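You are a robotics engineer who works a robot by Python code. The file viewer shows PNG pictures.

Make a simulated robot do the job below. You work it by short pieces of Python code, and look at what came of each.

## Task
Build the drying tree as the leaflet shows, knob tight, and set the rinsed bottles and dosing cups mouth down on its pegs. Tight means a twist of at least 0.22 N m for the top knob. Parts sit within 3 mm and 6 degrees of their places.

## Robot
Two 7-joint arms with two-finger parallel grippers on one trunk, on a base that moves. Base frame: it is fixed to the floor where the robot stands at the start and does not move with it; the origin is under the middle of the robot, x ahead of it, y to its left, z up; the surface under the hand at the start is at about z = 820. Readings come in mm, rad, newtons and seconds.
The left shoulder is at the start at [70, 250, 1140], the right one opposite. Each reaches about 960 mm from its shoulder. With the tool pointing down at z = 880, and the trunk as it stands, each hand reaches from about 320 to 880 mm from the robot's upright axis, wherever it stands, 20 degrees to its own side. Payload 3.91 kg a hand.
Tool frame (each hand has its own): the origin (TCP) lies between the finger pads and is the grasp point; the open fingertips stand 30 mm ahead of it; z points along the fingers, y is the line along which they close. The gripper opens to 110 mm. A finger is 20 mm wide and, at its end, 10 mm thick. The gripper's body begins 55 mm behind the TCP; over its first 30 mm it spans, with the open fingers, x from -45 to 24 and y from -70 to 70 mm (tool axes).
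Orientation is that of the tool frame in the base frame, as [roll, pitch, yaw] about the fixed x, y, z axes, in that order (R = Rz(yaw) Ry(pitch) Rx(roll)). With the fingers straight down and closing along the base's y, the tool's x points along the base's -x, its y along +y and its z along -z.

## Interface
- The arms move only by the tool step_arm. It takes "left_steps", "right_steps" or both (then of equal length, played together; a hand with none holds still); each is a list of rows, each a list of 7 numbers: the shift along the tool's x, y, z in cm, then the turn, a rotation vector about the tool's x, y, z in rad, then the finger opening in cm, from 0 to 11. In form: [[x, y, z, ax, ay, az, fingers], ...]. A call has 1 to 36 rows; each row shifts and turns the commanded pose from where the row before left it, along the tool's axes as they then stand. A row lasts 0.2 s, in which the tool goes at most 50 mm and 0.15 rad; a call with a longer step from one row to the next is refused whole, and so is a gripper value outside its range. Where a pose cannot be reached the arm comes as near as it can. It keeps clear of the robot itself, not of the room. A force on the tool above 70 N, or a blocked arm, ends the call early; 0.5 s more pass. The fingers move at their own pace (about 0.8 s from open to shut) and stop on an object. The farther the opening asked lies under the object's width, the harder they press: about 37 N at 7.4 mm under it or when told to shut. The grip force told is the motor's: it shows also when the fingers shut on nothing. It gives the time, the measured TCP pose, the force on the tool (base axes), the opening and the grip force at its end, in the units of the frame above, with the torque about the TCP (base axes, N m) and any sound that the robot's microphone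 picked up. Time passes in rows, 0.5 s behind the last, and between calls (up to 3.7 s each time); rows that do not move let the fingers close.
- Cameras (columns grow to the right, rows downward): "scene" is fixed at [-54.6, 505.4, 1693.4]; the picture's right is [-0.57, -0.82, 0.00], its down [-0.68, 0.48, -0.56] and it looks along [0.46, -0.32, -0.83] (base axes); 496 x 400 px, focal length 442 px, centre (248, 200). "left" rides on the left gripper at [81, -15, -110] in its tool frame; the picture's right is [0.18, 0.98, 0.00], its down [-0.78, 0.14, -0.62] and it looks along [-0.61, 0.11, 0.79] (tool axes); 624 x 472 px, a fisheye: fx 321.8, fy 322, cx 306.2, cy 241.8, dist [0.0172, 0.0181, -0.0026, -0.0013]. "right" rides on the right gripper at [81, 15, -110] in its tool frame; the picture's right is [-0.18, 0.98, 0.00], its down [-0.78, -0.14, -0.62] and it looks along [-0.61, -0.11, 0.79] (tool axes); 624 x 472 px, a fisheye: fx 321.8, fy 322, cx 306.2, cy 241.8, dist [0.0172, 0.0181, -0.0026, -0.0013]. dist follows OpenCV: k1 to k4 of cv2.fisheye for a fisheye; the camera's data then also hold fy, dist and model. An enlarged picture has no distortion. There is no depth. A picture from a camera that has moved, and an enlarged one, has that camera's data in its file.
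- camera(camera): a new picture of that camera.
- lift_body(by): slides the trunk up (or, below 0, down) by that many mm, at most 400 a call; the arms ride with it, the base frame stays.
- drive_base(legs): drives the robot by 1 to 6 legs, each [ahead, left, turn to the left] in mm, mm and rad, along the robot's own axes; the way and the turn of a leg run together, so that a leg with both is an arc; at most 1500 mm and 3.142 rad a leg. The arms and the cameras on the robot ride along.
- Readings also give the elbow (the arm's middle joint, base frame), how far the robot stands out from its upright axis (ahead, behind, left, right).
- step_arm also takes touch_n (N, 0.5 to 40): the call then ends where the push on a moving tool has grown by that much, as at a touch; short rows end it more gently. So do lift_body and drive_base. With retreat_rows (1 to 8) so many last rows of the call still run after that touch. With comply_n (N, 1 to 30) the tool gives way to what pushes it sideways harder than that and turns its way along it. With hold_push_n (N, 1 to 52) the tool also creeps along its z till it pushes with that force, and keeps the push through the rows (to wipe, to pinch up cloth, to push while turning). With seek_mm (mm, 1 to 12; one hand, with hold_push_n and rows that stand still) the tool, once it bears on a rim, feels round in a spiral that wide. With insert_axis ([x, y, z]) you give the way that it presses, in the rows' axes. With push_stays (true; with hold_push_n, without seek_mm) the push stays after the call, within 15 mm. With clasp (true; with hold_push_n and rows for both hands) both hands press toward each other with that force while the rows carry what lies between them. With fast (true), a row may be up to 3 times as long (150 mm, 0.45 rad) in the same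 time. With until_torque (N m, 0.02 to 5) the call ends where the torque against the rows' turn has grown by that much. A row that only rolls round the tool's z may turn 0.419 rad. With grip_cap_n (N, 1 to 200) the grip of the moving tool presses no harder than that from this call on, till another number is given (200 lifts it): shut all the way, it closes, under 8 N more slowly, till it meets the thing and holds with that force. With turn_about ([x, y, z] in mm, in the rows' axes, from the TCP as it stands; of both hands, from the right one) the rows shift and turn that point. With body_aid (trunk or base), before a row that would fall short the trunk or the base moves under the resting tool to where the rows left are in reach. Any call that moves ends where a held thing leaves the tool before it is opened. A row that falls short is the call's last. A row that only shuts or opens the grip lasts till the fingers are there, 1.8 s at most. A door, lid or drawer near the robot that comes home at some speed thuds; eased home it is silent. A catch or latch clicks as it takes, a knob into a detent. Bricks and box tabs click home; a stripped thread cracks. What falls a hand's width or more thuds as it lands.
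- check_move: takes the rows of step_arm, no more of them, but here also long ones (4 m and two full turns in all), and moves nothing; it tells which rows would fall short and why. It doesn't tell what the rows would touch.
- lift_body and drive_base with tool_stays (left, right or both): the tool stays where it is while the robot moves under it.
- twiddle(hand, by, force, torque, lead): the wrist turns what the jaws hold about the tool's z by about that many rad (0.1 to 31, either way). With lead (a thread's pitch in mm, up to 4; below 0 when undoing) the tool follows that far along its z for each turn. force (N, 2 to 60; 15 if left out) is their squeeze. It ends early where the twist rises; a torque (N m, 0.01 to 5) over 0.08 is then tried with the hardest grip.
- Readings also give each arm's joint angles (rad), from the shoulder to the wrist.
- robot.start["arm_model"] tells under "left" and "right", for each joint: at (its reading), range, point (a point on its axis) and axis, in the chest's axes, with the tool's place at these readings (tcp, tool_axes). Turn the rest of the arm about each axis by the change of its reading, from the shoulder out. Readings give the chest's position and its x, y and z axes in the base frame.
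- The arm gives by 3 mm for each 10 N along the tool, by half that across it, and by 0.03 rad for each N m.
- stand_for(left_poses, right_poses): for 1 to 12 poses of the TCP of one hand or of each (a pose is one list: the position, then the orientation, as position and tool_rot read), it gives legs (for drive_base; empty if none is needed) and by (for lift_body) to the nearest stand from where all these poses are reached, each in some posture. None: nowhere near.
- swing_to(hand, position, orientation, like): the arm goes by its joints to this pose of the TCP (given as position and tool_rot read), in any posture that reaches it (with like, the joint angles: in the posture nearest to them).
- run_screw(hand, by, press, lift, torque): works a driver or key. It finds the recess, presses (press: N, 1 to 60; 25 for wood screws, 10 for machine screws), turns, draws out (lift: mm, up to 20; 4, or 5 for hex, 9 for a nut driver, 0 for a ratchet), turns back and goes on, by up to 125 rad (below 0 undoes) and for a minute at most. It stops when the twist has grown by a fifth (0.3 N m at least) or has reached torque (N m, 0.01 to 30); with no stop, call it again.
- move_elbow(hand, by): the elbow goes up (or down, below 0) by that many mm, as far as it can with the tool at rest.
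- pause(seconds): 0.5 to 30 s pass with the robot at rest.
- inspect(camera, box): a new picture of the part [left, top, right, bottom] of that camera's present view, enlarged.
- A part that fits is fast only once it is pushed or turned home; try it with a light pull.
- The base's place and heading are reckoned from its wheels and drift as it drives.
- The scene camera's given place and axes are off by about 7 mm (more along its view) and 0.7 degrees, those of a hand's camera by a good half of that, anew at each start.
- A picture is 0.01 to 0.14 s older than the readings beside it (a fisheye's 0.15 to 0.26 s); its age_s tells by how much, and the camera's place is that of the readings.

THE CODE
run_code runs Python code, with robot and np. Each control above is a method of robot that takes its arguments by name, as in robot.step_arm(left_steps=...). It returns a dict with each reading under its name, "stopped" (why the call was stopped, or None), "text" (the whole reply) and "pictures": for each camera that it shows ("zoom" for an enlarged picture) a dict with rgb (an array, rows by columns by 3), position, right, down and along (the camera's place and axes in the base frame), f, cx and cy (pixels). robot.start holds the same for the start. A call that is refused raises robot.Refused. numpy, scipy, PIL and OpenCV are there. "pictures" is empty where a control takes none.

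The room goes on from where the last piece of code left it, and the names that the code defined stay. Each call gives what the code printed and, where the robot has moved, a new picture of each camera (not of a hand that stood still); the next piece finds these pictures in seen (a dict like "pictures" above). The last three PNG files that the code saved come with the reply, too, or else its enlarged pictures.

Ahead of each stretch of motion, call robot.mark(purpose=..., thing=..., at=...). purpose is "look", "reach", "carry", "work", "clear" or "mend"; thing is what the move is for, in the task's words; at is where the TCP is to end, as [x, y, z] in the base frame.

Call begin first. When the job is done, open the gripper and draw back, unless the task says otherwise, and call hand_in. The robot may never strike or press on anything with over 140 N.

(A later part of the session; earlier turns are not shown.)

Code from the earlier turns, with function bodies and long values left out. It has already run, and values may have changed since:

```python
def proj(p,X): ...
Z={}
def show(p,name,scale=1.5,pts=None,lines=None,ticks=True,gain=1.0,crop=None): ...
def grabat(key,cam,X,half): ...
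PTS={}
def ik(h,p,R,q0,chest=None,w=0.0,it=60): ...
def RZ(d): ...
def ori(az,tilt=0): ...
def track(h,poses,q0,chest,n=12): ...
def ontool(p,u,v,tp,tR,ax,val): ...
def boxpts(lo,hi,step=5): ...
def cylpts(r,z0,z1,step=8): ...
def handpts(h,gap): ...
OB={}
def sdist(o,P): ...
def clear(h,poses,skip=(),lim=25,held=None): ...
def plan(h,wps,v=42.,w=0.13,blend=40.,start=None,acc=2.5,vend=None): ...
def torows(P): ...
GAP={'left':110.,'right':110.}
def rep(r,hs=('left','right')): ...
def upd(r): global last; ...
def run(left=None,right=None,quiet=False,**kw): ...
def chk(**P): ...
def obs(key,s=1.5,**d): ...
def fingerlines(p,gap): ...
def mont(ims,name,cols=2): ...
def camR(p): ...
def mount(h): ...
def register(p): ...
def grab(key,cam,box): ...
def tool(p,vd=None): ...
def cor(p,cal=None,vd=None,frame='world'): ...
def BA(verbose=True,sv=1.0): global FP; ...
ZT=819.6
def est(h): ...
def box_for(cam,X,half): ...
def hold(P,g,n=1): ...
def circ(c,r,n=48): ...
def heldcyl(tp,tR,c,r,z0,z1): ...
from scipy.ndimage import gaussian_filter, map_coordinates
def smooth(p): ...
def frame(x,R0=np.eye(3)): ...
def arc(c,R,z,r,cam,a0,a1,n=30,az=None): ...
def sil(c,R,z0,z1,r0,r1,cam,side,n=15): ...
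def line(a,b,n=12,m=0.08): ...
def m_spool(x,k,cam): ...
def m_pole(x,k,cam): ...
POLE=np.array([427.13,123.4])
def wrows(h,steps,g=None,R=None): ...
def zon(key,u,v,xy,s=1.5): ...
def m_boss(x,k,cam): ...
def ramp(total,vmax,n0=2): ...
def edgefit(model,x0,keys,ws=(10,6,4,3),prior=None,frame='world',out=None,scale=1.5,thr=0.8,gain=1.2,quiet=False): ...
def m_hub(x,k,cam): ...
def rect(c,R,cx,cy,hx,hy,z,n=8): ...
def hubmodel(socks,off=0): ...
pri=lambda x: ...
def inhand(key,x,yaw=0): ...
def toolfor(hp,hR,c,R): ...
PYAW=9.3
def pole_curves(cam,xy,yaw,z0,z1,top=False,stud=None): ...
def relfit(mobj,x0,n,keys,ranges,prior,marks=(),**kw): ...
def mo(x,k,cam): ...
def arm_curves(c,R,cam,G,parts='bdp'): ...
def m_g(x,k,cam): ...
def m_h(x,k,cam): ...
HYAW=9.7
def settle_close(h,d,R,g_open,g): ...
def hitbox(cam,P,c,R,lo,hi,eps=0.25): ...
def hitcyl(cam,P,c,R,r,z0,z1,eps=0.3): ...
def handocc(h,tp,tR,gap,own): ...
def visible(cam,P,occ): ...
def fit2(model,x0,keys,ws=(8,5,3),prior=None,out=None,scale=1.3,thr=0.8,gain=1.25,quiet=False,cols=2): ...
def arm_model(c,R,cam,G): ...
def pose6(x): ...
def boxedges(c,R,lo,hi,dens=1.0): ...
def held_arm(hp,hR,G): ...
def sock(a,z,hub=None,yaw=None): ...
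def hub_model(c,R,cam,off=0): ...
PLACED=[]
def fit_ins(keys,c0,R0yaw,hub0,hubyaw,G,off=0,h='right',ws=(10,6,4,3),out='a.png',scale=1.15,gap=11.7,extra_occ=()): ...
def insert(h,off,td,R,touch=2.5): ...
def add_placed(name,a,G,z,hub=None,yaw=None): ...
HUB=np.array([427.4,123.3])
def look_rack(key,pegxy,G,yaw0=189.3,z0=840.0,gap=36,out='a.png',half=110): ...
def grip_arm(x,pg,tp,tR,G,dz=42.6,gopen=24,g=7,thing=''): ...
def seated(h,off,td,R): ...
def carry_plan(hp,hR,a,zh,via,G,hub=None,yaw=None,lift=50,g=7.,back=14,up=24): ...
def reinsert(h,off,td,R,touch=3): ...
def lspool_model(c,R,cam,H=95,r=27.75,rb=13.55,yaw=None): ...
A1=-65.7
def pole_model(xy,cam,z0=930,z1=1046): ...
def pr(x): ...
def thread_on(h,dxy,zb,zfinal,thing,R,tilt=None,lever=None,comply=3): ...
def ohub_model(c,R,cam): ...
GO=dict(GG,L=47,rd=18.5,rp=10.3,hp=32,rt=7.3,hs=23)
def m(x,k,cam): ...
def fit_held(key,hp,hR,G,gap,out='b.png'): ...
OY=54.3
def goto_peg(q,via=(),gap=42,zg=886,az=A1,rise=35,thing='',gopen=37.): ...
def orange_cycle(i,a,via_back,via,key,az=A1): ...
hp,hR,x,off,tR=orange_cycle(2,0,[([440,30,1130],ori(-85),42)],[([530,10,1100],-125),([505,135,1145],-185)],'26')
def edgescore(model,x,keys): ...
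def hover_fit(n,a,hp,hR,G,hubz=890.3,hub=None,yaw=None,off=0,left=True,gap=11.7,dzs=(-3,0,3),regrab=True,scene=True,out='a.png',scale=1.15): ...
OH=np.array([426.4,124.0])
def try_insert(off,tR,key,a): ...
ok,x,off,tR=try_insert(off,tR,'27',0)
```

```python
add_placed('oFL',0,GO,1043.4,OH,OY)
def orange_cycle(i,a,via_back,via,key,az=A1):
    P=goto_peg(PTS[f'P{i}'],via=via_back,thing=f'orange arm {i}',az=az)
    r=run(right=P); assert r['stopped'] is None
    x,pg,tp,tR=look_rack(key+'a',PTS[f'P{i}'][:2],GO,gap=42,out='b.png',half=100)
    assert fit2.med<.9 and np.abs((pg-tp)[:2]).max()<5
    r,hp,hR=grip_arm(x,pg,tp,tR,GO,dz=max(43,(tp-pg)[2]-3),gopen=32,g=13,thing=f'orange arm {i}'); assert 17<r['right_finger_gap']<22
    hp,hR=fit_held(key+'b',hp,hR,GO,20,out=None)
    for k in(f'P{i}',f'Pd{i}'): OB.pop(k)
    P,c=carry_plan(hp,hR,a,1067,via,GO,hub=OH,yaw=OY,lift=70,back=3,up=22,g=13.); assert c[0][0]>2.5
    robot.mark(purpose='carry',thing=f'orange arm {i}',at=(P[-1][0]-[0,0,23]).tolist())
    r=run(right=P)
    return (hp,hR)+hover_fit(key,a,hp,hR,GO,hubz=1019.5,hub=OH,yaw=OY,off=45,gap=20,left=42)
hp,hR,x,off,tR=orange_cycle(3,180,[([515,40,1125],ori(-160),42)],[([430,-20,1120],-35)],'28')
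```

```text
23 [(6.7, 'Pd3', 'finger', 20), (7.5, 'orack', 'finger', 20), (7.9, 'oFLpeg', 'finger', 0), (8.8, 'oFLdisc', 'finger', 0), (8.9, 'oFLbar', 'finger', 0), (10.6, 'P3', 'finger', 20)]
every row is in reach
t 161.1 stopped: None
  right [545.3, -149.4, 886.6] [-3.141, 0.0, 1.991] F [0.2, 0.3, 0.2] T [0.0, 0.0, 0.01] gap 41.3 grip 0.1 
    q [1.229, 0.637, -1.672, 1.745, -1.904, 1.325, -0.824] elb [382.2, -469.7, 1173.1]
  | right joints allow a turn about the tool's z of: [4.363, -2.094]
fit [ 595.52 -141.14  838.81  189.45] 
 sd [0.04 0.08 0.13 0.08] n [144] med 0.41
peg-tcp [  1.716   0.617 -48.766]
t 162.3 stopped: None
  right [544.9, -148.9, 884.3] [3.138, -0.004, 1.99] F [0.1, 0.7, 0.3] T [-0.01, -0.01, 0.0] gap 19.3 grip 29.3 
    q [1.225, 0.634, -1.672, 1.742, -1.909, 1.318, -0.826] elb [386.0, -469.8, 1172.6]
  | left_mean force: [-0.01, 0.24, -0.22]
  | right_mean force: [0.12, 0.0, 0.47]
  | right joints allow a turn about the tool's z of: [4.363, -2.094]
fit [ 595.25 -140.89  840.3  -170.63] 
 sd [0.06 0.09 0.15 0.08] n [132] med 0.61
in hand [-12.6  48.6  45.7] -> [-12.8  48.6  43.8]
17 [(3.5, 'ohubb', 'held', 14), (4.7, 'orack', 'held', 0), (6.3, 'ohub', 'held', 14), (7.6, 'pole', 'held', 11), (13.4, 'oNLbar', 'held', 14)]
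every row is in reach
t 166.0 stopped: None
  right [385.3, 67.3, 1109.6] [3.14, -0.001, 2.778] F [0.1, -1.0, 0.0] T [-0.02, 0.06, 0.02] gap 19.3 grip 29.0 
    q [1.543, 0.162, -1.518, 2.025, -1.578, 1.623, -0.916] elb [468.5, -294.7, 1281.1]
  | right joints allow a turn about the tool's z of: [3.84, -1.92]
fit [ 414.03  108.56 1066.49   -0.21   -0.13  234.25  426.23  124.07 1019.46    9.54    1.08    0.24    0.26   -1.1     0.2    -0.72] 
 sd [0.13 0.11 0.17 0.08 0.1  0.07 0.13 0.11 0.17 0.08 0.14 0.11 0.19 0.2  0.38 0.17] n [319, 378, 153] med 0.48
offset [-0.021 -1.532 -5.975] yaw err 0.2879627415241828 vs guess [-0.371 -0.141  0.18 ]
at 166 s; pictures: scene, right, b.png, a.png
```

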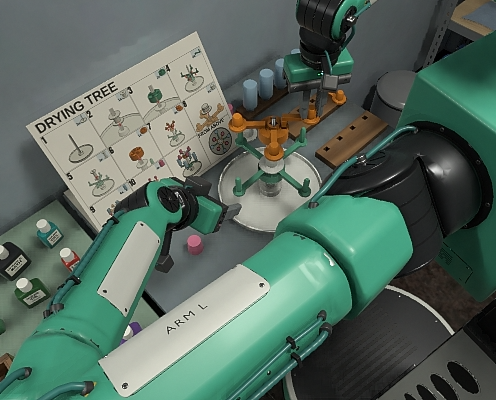

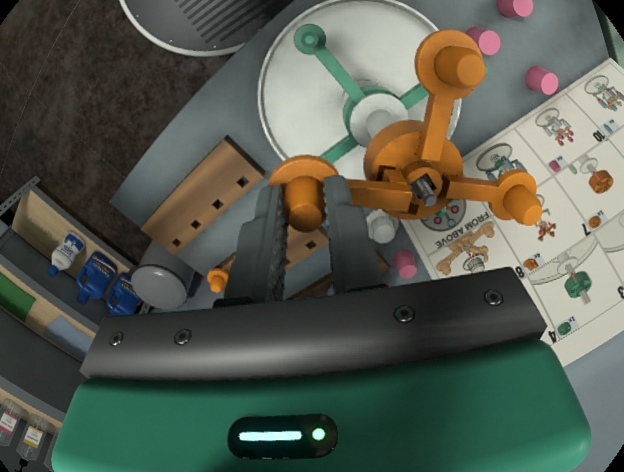

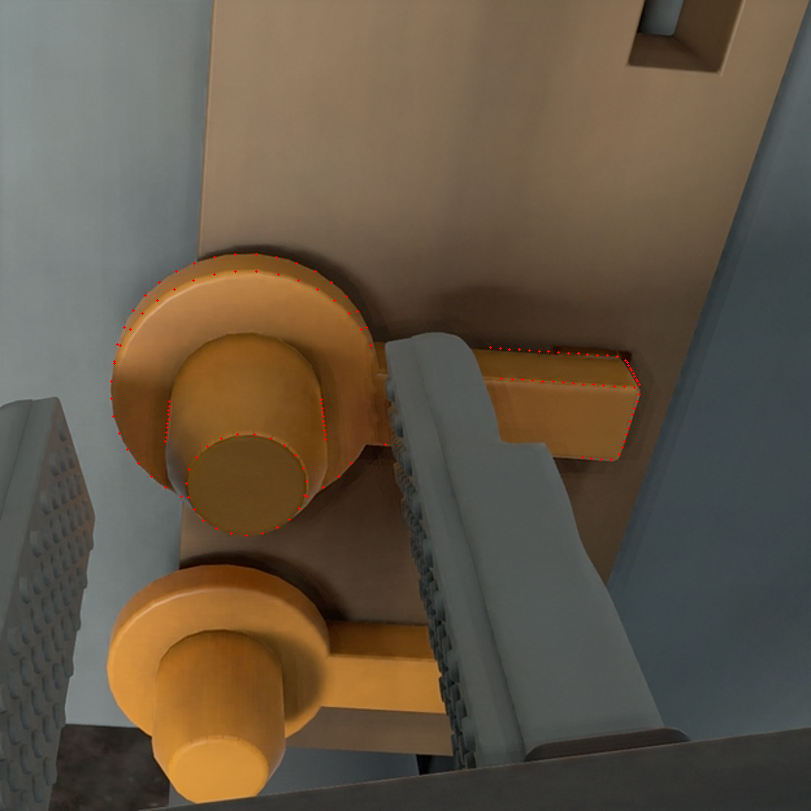

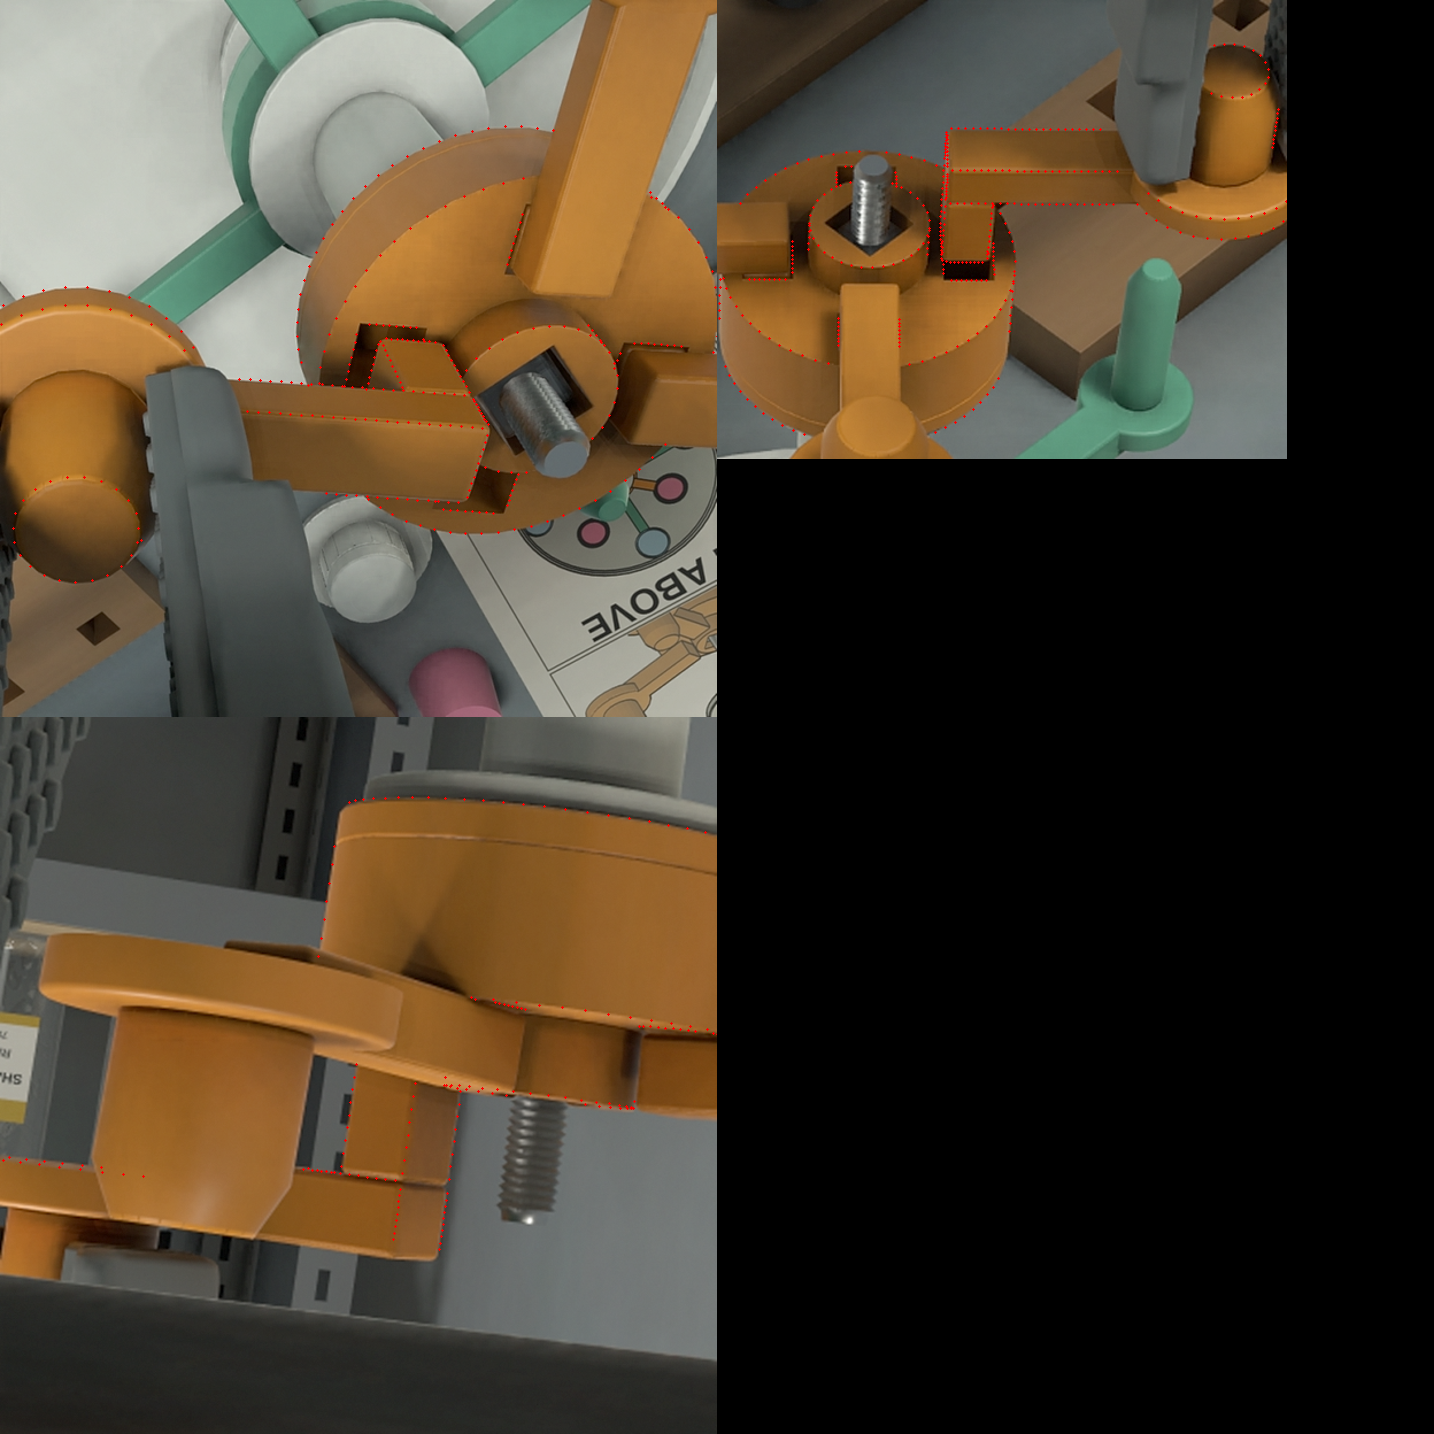

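```python
import inspect
print(off,est('right'))
```

```text
[-0.021 -1.532 -5.975] (array([ 383.859,   67.633, 1109.916]), array([[-0.934,  0.356, -0.003],
       [ 0.356,  0.934,  0.002],
       [ 0.003,  0.   , -1.   ]]), np.float64(13.0))
at 166 s; pictures: none, as the robot has not moved
```

```python
e=est('right'); robot.mark(purpose='carry',thing='orange arm 3',at=(e[0]+[0,-1.5,-23]).tolist())
ok,x,off,tR=try_insert(off,tR,'29',180)
```

```text
t 169.5 stopped: stopped in row 15 (right hand): the force on the tool changed by as much as was asked; the commanded pose now lies on the row's line, as far along as the tool got
  right [384.6, 66.4, 1086.7] [3.14, -0.001, 2.778] F [0.9, -0.3, 0.3] T [0.0, -0.02, 0.0] gap 19.3 grip 29.6 
    q [1.511, 0.169, -1.553, 2.03, -1.623, 1.6, -0.918] elb [469.6, -300.0, 1266.6]
  | right joints allow a turn about the tool's z of: [4.014, -1.92]
  | stopped in row 15 (right hand): the force on the tool changed by as much as was asked; the commanded pose now lies on the row's line, as far along as the tool got
went down 22.6 to rim 6.0 to seat 23.1 rows 15
True
at 169 s; pictures: scene, right, a.png
```

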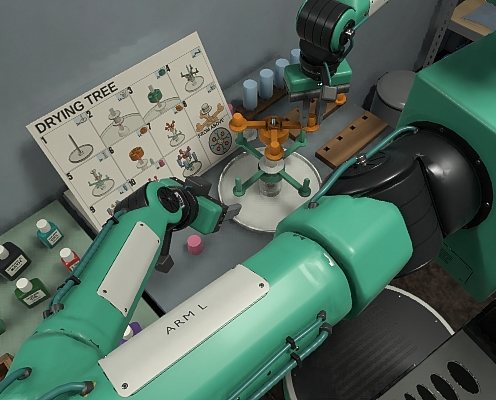

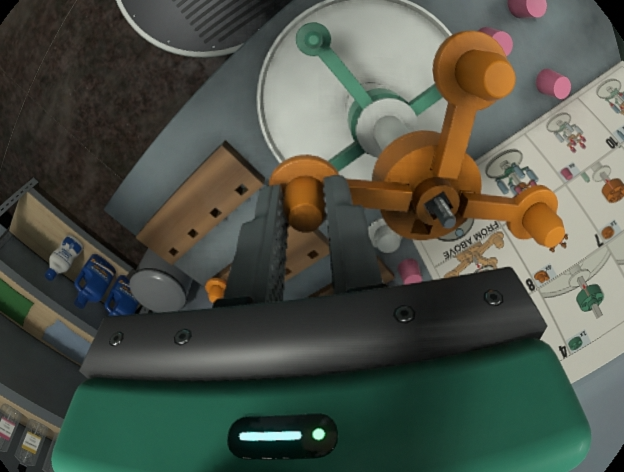

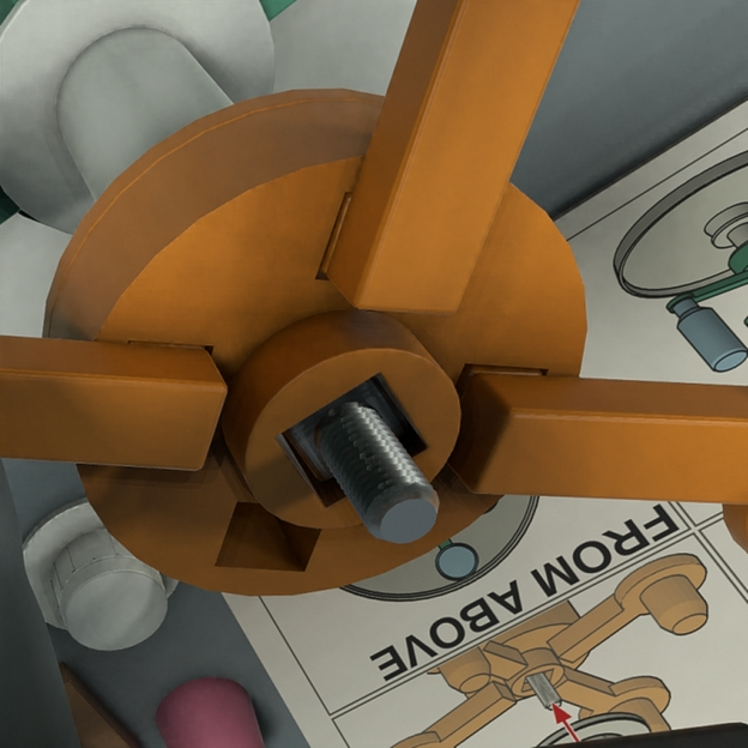

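```python
add_placed('oNR',180,GO,1043.4,OH,OY)
est('right'); show(grabat('r29stud','right',np.r_[OH,1060],22),'a.png',1.2)
show(grabat('r29knob','right',np.r_[608,62,835],70),'b.png',1.2)
est('left'); show(grabat('l29stud','left',np.r_[OH,1058],22),'c.png',1.2)
print(PTS['P4'])
```

```text
[ 554.563 -201.979  871.137]
at 169 s; pictures: a.png, b.png, c.png
```

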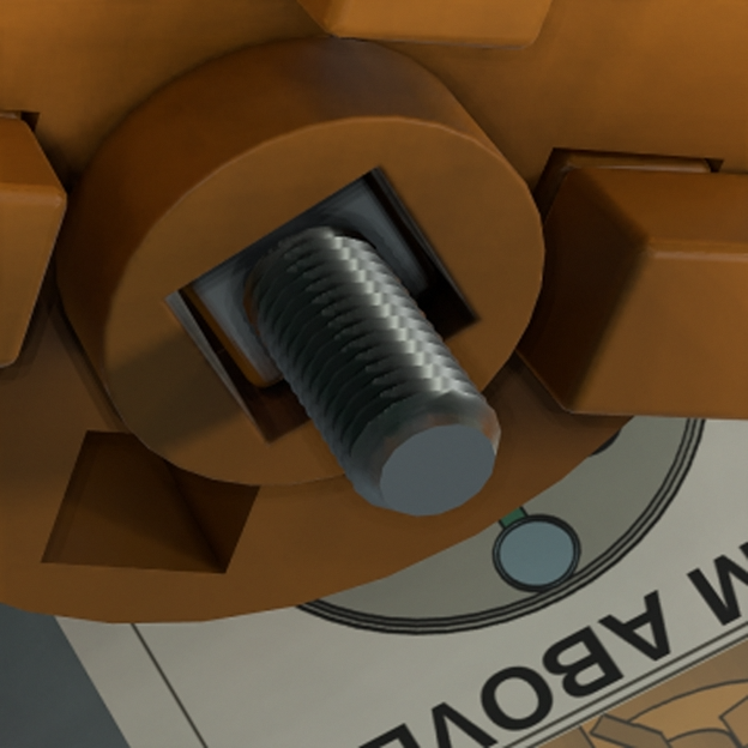

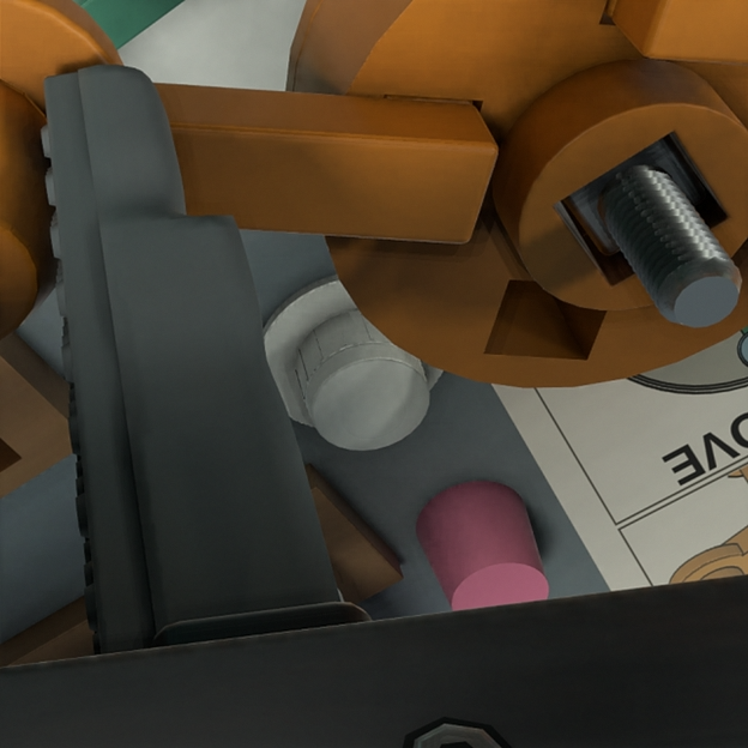

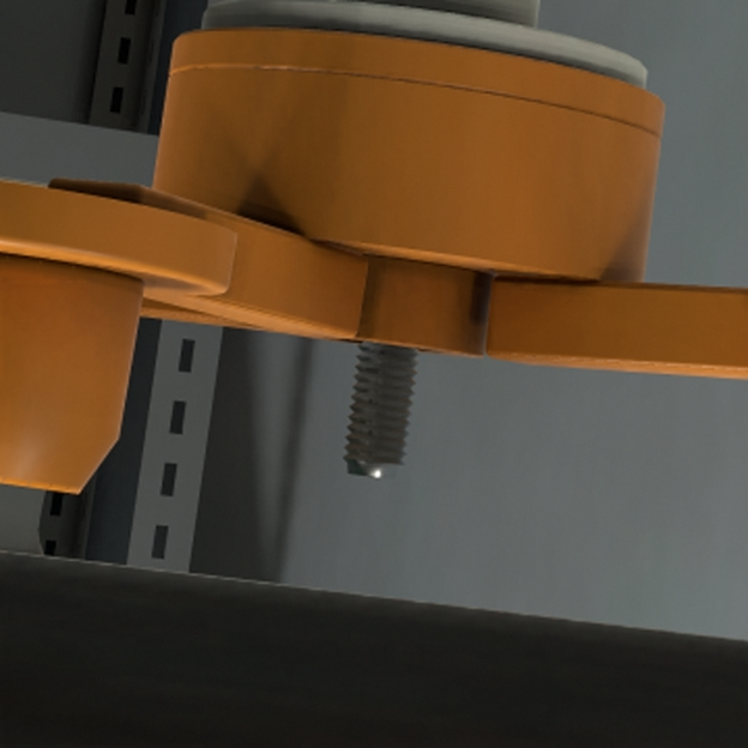

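```python
hp,hR,x,off,tR=orange_cycle(4,270,[([460,-50,1110],ori(-45),42)],[([530,-70,1080],0),([500,40,1150],55)],'30')
```

```text
16 [(6.7, 'Pd4', 'finger', 13), (7.5, 'orack', 'finger', 13), (7.8, 'oNRpeg', 'finger', 0), (10.6, 'P4', 'finger', 13), (12.9, 'oNRbar', 'finger', 0), (12.9, 'oNRdisc', 'finger', 0)]
every row is in reach
t 173.3 stopped: None
  right [557.3, -202.4, 887.6] [3.14, -0.001, 1.996] F [0.2, 0.6, -0.1] T [-0.01, -0.03, 0.01] gap 41.1 grip 0.1 
    q [1.229, 0.731, -1.663, 1.733, -1.887, 1.299, -0.939] elb [360.4, -503.0, 1183.3]
  | right joints allow a turn about the tool's z of: [4.538, -2.094]
fit [ 603.53 -191.33  840.13  189.48] 
 sd [0.03 0.09 0.13 0.09] n [145] med 0.47
peg-tcp [ -2.441   2.471 -47.346]
t 174.6 stopped: None
  right [554.4, -199.3, 882.8] [-3.139, -0.001, 1.996] F [0.5, 0.5, 1.3] T [0.02, -0.03, -0.04] gap 19.4 grip 28.7 
    q [1.223, 0.728, -1.667, 1.735, -1.89, 1.299, -0.932] elb [361.4, -498.6, 1180.9]
  | left_mean force: [-0.03, 0.01, -0.07]
  | right_mean force: [0.28, -0.05, -0.13]
  | right joints allow a turn about the tool's z of: [4.538, -2.094]
fit [ 604.33 -192.56  840.65 -170.49] 
 sd [0.06 0.09 0.16 0.08] n [133] med 0.68
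in hand [-12.9  48.3  44.4] -> [-14.   48.5  43.4]
24 [(2.7, 'ohubb', 'held', 21), (6.4, 'ohub', 'held', 21), (6.6, 'pole', 'held', 21), (6.8, 'orack', 'held', 0), (14.1, 'oFLbar', 'held', 20), (14.1, 'oNRbar', 'held', 20)]
every row is in reach
t 179.6 stopped: None
  right [483.8, 81.6, 1109.0] [-3.139, 0.001, -1.936] F [0.9, -0.5, -0.5] T [0.03, 0.02, 0.0] gap 19.4 grip 29.1 
    q [1.58, 0.15, -1.55, 1.747, -1.566, 1.59, -2.751] elb [467.2, -287.9, 1291.2]
  | right joints allow a turn about the tool's z of: [5.76, -0.175]
fit [ 442.17  113.   1066.39   -0.11   -0.54  323.94  425.86  123.61 1019.59    9.46   -1.08    0.79   -0.44   -0.5    -1.24   -0.67] 
 sd [0.14 0.11 0.18 0.09 0.06 0.06 0.14 0.11 0.18 0.09 0.14 0.13 0.2  0.19 0.29 0.18] n [296, 317, 192] med 0.49
offset [ 0.62  -1.569 -5.751] yaw err 0.5140206687700015 vs guess [-0.454 -0.625  0.466]
at 180 s; pictures: scene, right, b.png, a.png
```

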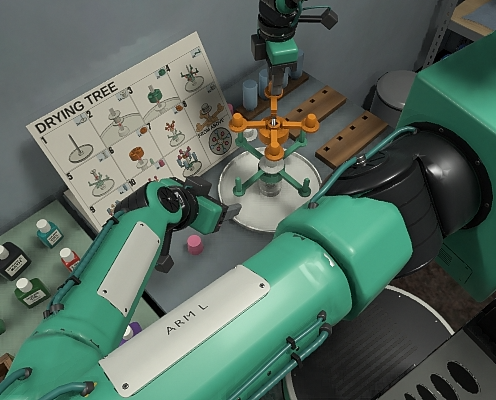

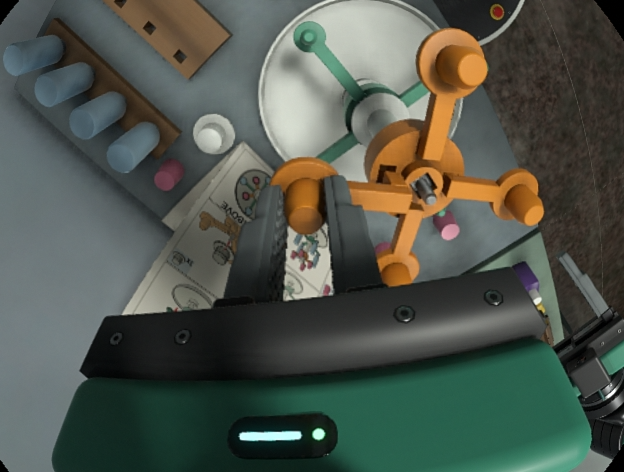

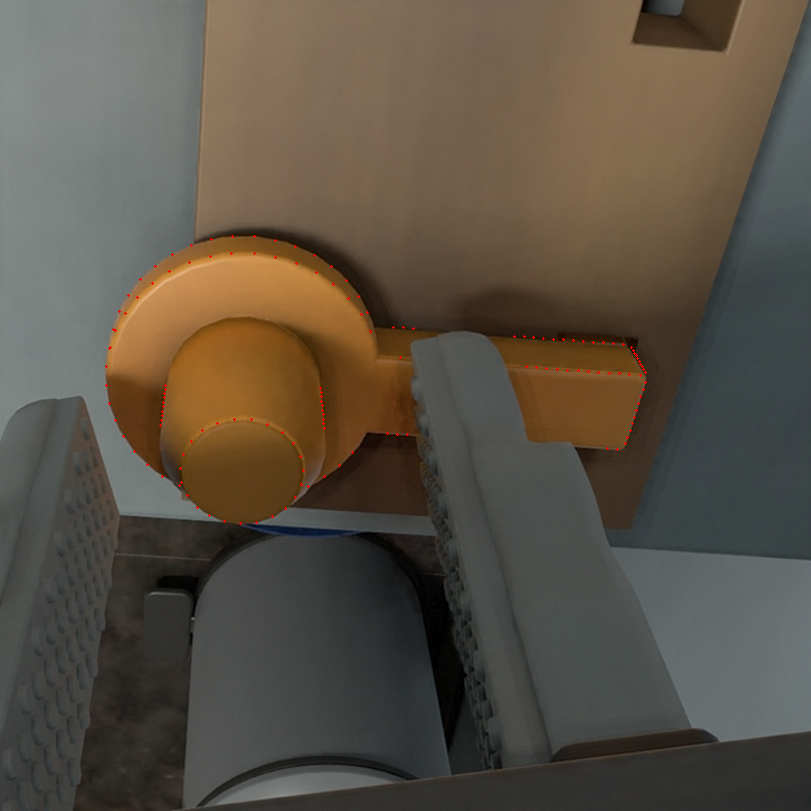

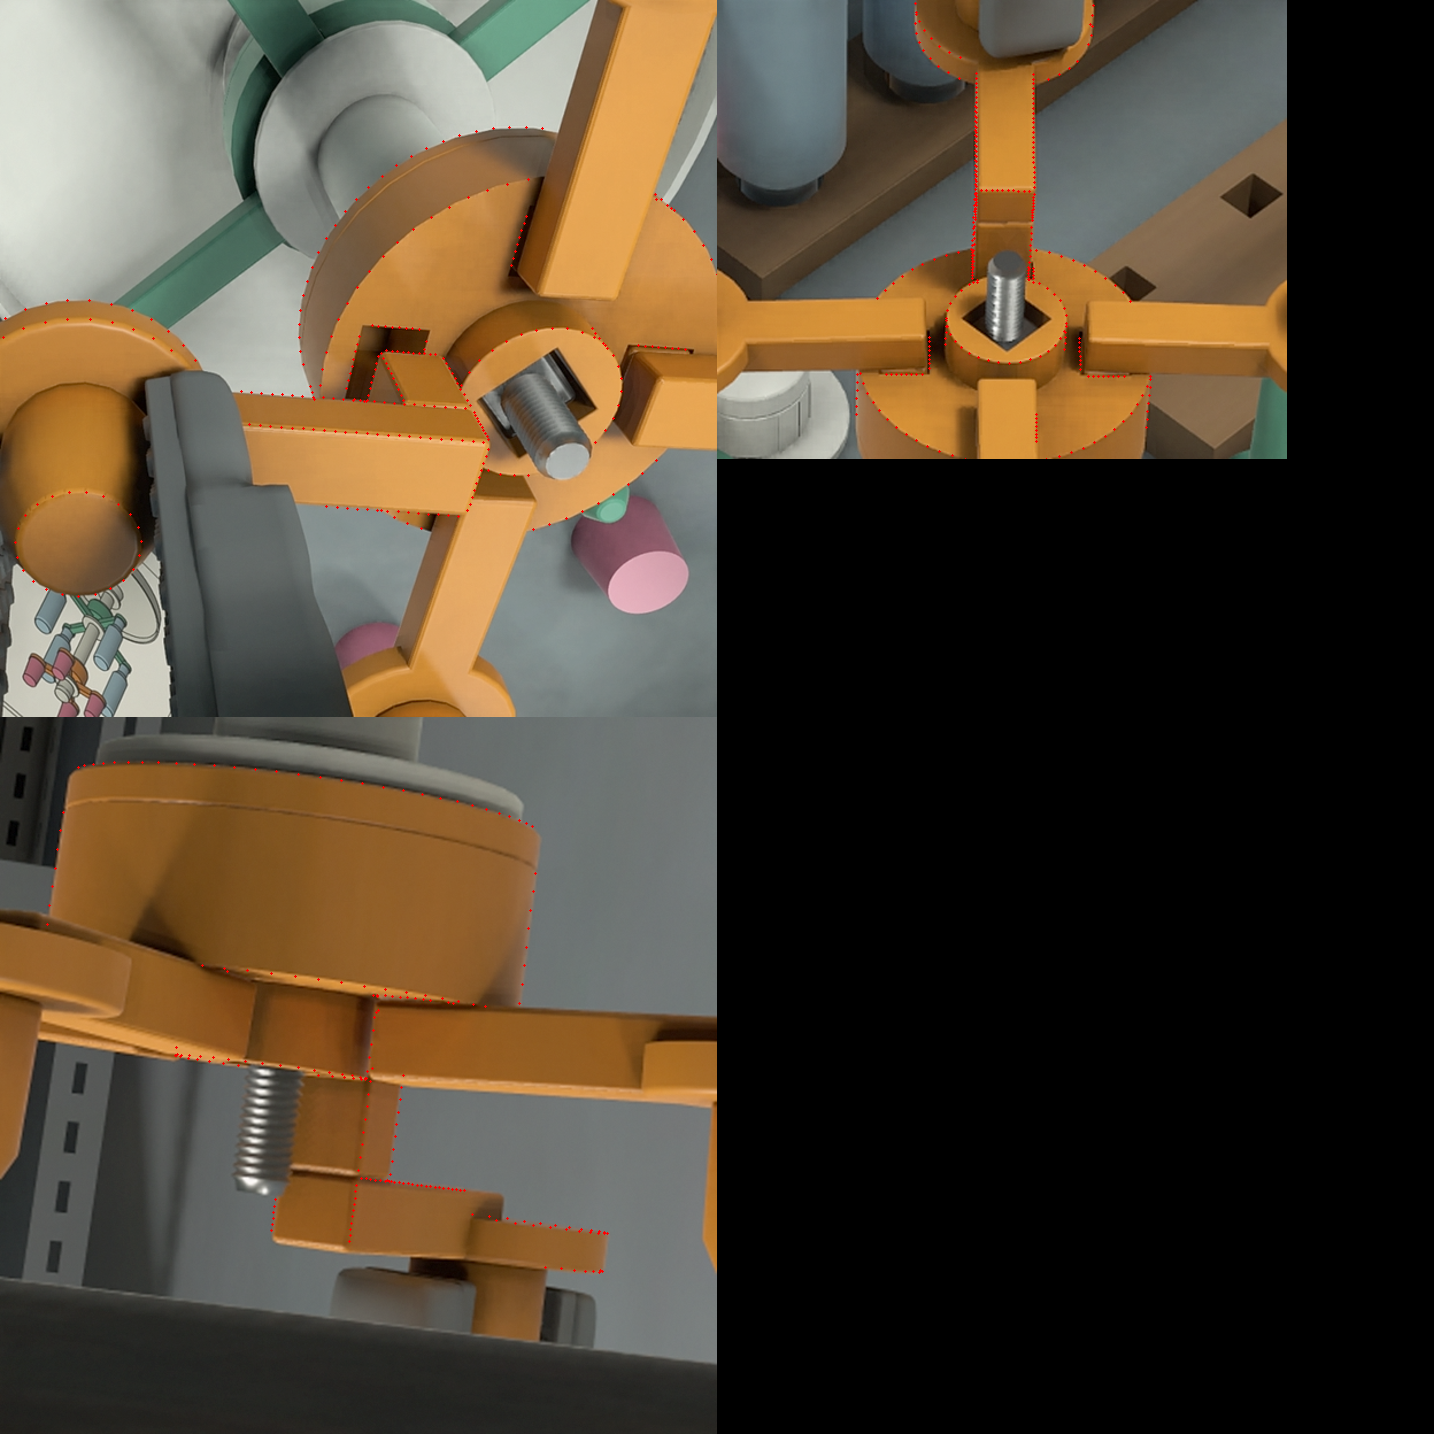

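```python
est('right')
grabat('r30knob','right',np.r_[606,62,835],40); grabat('r30cup','right',np.r_[690,55,835],30); grabat('r30bot','right',np.r_[695,-80,870],95)
e=est('right'); robot.mark(purpose='carry',thing='orange arm 4',at=(e[0]+[0.5,-1.3,-23]).tolist())
ok,x,off,tR=try_insert(off,tR,'31',270)
show(Z['r30knob'],'b.png',1.2); show(Z['r30bot'],'c.png',1.4)
```

```text
t 183.2 stopped: stopped in row 15 (right hand): the force on the tool changed by as much as was asked; the commanded pose now lies on the row's line, as far along as the tool got
  right [484.7, 80.8, 1086.6] [-3.139, 0.001, -1.937] F [0.3, 0.6, -0.3] T [0.04, 0.02, -0.01] gap 19.4 grip 29.4 
    q [1.55, 0.157, -1.576, 1.751, -1.599, 1.564, -2.752] elb [469.9, -293.5, 1280.3]
  | right joints allow a turn about the tool's z of: [5.76, -0.175]
  | stopped in row 15 (right hand): the force on the tool changed by as much as was asked; the commanded pose now lies on the row's line, as far along as the tool got
went down 23.3 to rim 5.8 to seat 22.9 rows 15
True
at 183 s; pictures: scene, right, a.png, b.png, c.png
```

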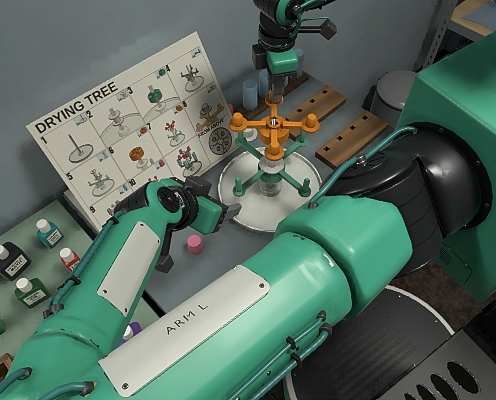

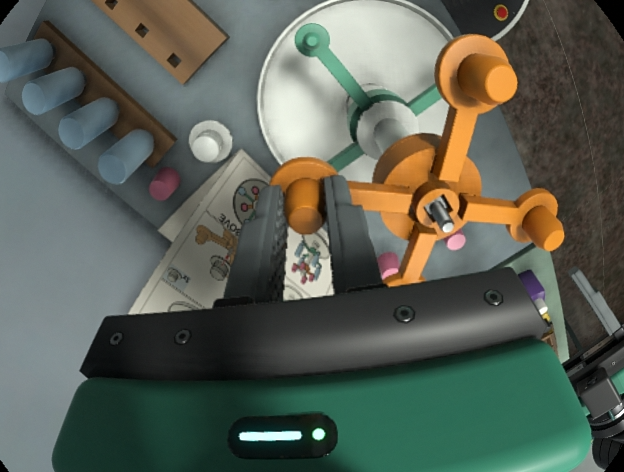

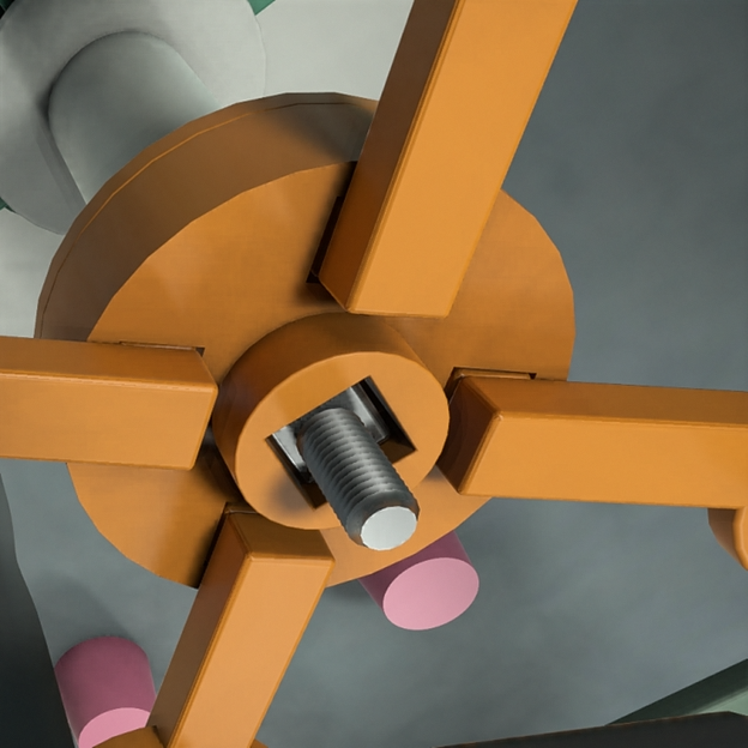

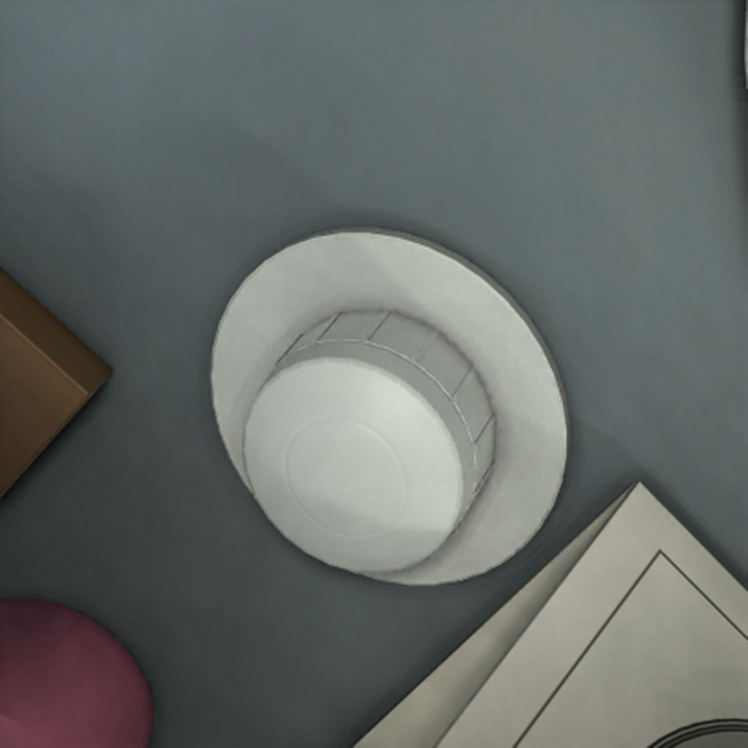

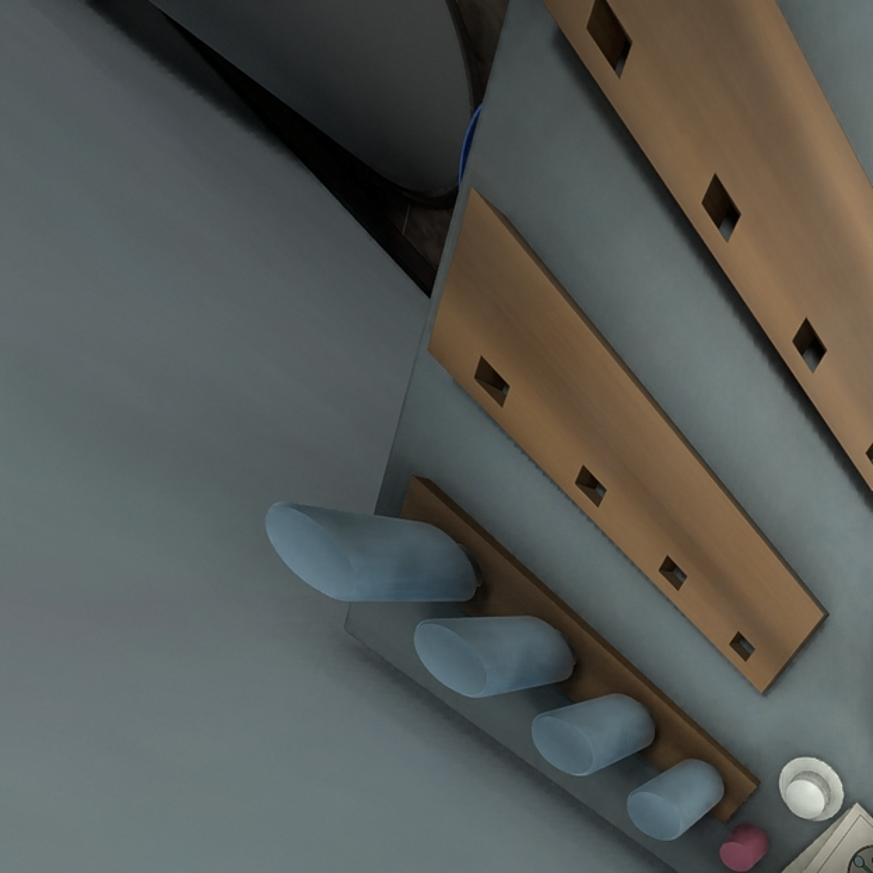

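```python
add_placed('oFR',270,GO,1043.4,OH,OY)
est('right'); grabat('r31knob','right',np.r_[606,62,835],40); grabat('r31cup','right',np.r_[690,55,835],30)
grabat('s31knob','scene',np.r_[606,62,835],42)
est('left'); grabat('l31knob','left',np.r_[606,62,835],42)
show(Z['s31knob'],'a.png',1.2); show(Z['l31knob'],'b.png',1.2); show(Z['r31knob'],'c.png',1.2)
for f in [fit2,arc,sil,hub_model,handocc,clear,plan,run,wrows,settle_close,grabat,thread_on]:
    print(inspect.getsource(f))
print(OB)
```

```text
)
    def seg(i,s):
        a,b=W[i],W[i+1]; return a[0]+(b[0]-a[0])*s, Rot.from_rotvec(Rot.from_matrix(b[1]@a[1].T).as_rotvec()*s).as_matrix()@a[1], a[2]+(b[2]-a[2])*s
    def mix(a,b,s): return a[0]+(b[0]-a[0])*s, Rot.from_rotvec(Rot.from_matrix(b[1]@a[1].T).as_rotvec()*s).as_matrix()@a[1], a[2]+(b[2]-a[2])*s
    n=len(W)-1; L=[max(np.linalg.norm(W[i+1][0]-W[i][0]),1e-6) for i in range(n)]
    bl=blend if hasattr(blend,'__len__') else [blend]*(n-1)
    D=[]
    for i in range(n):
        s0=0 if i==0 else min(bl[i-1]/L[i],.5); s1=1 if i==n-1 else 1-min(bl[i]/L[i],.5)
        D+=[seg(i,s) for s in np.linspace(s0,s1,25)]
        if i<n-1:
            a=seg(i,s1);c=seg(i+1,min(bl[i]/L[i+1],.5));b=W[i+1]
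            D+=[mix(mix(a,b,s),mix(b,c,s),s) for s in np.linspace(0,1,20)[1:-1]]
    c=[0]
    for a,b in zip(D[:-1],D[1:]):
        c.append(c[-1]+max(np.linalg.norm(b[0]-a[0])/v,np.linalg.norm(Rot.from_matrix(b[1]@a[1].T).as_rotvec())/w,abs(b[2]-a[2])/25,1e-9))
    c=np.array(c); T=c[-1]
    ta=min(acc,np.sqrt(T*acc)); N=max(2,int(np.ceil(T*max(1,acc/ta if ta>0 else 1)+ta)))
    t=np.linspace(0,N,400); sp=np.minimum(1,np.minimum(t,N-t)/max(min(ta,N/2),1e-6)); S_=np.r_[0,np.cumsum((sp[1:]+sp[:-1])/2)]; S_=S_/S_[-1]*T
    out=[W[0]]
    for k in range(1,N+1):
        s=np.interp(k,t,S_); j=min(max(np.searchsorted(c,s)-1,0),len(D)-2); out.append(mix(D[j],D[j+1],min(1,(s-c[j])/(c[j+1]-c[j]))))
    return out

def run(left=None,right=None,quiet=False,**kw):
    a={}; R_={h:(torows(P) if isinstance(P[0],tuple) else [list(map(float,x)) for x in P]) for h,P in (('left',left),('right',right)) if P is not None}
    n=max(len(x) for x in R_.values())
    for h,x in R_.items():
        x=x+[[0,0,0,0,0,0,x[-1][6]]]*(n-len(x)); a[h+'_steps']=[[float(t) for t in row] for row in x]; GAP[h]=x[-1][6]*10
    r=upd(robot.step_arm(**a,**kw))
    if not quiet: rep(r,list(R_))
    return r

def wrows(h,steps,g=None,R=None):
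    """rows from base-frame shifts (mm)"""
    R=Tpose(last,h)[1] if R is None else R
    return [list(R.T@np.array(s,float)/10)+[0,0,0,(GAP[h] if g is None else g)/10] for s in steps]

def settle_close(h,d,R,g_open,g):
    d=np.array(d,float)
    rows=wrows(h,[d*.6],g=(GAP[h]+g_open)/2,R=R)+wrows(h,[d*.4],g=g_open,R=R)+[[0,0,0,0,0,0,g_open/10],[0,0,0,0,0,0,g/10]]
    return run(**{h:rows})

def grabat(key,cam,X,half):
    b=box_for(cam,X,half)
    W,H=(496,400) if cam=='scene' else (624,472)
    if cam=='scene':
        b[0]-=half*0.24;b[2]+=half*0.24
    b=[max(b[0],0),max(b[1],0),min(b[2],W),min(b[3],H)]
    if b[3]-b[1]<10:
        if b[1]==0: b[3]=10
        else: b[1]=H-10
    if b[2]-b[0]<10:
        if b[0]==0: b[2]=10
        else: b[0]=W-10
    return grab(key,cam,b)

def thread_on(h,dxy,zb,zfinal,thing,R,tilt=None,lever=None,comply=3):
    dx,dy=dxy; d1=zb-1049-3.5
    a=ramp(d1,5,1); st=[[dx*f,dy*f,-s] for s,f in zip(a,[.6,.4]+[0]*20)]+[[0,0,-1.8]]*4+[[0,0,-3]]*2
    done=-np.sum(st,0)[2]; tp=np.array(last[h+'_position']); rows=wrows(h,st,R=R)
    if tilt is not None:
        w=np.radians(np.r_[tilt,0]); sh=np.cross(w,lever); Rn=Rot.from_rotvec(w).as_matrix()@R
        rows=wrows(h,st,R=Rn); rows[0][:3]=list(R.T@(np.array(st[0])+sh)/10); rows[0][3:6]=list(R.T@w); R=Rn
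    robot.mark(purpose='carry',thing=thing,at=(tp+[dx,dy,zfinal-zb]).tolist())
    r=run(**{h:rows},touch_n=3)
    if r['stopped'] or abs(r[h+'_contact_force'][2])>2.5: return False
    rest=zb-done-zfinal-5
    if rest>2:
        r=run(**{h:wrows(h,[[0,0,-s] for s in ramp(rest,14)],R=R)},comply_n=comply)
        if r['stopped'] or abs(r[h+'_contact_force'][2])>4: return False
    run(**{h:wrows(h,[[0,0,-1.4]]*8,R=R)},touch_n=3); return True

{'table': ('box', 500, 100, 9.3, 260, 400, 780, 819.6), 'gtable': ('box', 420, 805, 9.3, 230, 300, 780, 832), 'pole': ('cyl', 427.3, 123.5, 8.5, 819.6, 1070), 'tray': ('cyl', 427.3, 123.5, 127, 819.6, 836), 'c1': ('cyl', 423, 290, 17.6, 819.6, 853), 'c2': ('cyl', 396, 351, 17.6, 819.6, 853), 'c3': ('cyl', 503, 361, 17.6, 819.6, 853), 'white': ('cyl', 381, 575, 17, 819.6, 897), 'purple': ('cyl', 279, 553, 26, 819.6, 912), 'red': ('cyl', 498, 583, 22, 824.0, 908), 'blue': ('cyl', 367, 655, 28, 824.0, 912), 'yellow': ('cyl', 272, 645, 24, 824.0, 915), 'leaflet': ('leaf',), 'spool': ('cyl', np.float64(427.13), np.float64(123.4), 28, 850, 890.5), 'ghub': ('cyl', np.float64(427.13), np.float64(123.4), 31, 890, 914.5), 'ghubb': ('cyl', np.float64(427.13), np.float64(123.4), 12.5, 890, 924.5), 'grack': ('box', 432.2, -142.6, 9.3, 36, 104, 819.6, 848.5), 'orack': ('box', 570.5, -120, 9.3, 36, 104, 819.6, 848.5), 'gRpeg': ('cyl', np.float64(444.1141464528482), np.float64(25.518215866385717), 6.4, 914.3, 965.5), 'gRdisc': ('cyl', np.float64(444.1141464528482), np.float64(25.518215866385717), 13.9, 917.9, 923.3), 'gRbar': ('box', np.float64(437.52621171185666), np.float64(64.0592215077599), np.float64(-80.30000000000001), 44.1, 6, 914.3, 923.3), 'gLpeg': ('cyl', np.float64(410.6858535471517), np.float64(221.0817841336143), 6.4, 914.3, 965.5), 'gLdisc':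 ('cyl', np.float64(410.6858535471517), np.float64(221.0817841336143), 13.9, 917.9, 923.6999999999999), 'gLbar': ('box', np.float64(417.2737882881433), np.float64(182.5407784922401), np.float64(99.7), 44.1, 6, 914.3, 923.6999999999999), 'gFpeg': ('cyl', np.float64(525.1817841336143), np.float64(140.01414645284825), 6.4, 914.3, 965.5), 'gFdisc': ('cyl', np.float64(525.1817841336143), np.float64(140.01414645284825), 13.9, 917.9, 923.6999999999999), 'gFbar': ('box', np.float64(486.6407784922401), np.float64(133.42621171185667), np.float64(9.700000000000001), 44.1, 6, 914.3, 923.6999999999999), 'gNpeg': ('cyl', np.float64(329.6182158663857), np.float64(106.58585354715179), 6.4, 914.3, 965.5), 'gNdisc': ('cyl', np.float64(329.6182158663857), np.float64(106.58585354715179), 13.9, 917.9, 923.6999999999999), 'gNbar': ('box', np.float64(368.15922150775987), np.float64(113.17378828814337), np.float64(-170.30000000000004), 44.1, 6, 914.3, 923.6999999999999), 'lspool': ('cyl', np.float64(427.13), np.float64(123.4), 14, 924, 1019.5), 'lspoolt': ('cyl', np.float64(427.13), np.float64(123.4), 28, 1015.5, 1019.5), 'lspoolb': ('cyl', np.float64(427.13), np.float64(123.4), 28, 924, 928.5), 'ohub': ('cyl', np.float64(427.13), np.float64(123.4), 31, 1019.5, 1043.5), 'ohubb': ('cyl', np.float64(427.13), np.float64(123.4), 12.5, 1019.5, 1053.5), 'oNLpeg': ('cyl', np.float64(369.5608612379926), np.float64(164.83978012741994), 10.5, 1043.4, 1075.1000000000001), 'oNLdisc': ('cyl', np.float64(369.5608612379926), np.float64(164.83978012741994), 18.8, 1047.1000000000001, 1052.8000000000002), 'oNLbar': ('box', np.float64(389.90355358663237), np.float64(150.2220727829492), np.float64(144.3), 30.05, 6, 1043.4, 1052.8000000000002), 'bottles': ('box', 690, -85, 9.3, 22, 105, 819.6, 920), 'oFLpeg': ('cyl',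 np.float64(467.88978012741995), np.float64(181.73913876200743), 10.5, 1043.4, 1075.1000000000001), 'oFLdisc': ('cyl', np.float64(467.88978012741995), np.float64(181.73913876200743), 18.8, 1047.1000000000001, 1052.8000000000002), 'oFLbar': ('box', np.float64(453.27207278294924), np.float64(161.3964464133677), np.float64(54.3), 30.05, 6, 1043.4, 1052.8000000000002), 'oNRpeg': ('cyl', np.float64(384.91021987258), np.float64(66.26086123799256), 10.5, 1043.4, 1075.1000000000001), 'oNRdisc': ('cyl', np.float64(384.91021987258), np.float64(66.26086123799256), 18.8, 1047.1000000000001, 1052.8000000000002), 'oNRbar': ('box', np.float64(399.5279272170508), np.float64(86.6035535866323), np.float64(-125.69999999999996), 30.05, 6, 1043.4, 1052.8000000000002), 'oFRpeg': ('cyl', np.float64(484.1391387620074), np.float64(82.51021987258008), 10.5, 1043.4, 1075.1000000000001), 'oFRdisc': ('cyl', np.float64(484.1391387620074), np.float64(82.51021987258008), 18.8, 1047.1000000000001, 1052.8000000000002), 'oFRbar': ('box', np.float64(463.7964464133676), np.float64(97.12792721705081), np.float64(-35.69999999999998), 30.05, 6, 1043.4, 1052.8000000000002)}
at 183 s; pictures: a.png, b.png, c.png
```

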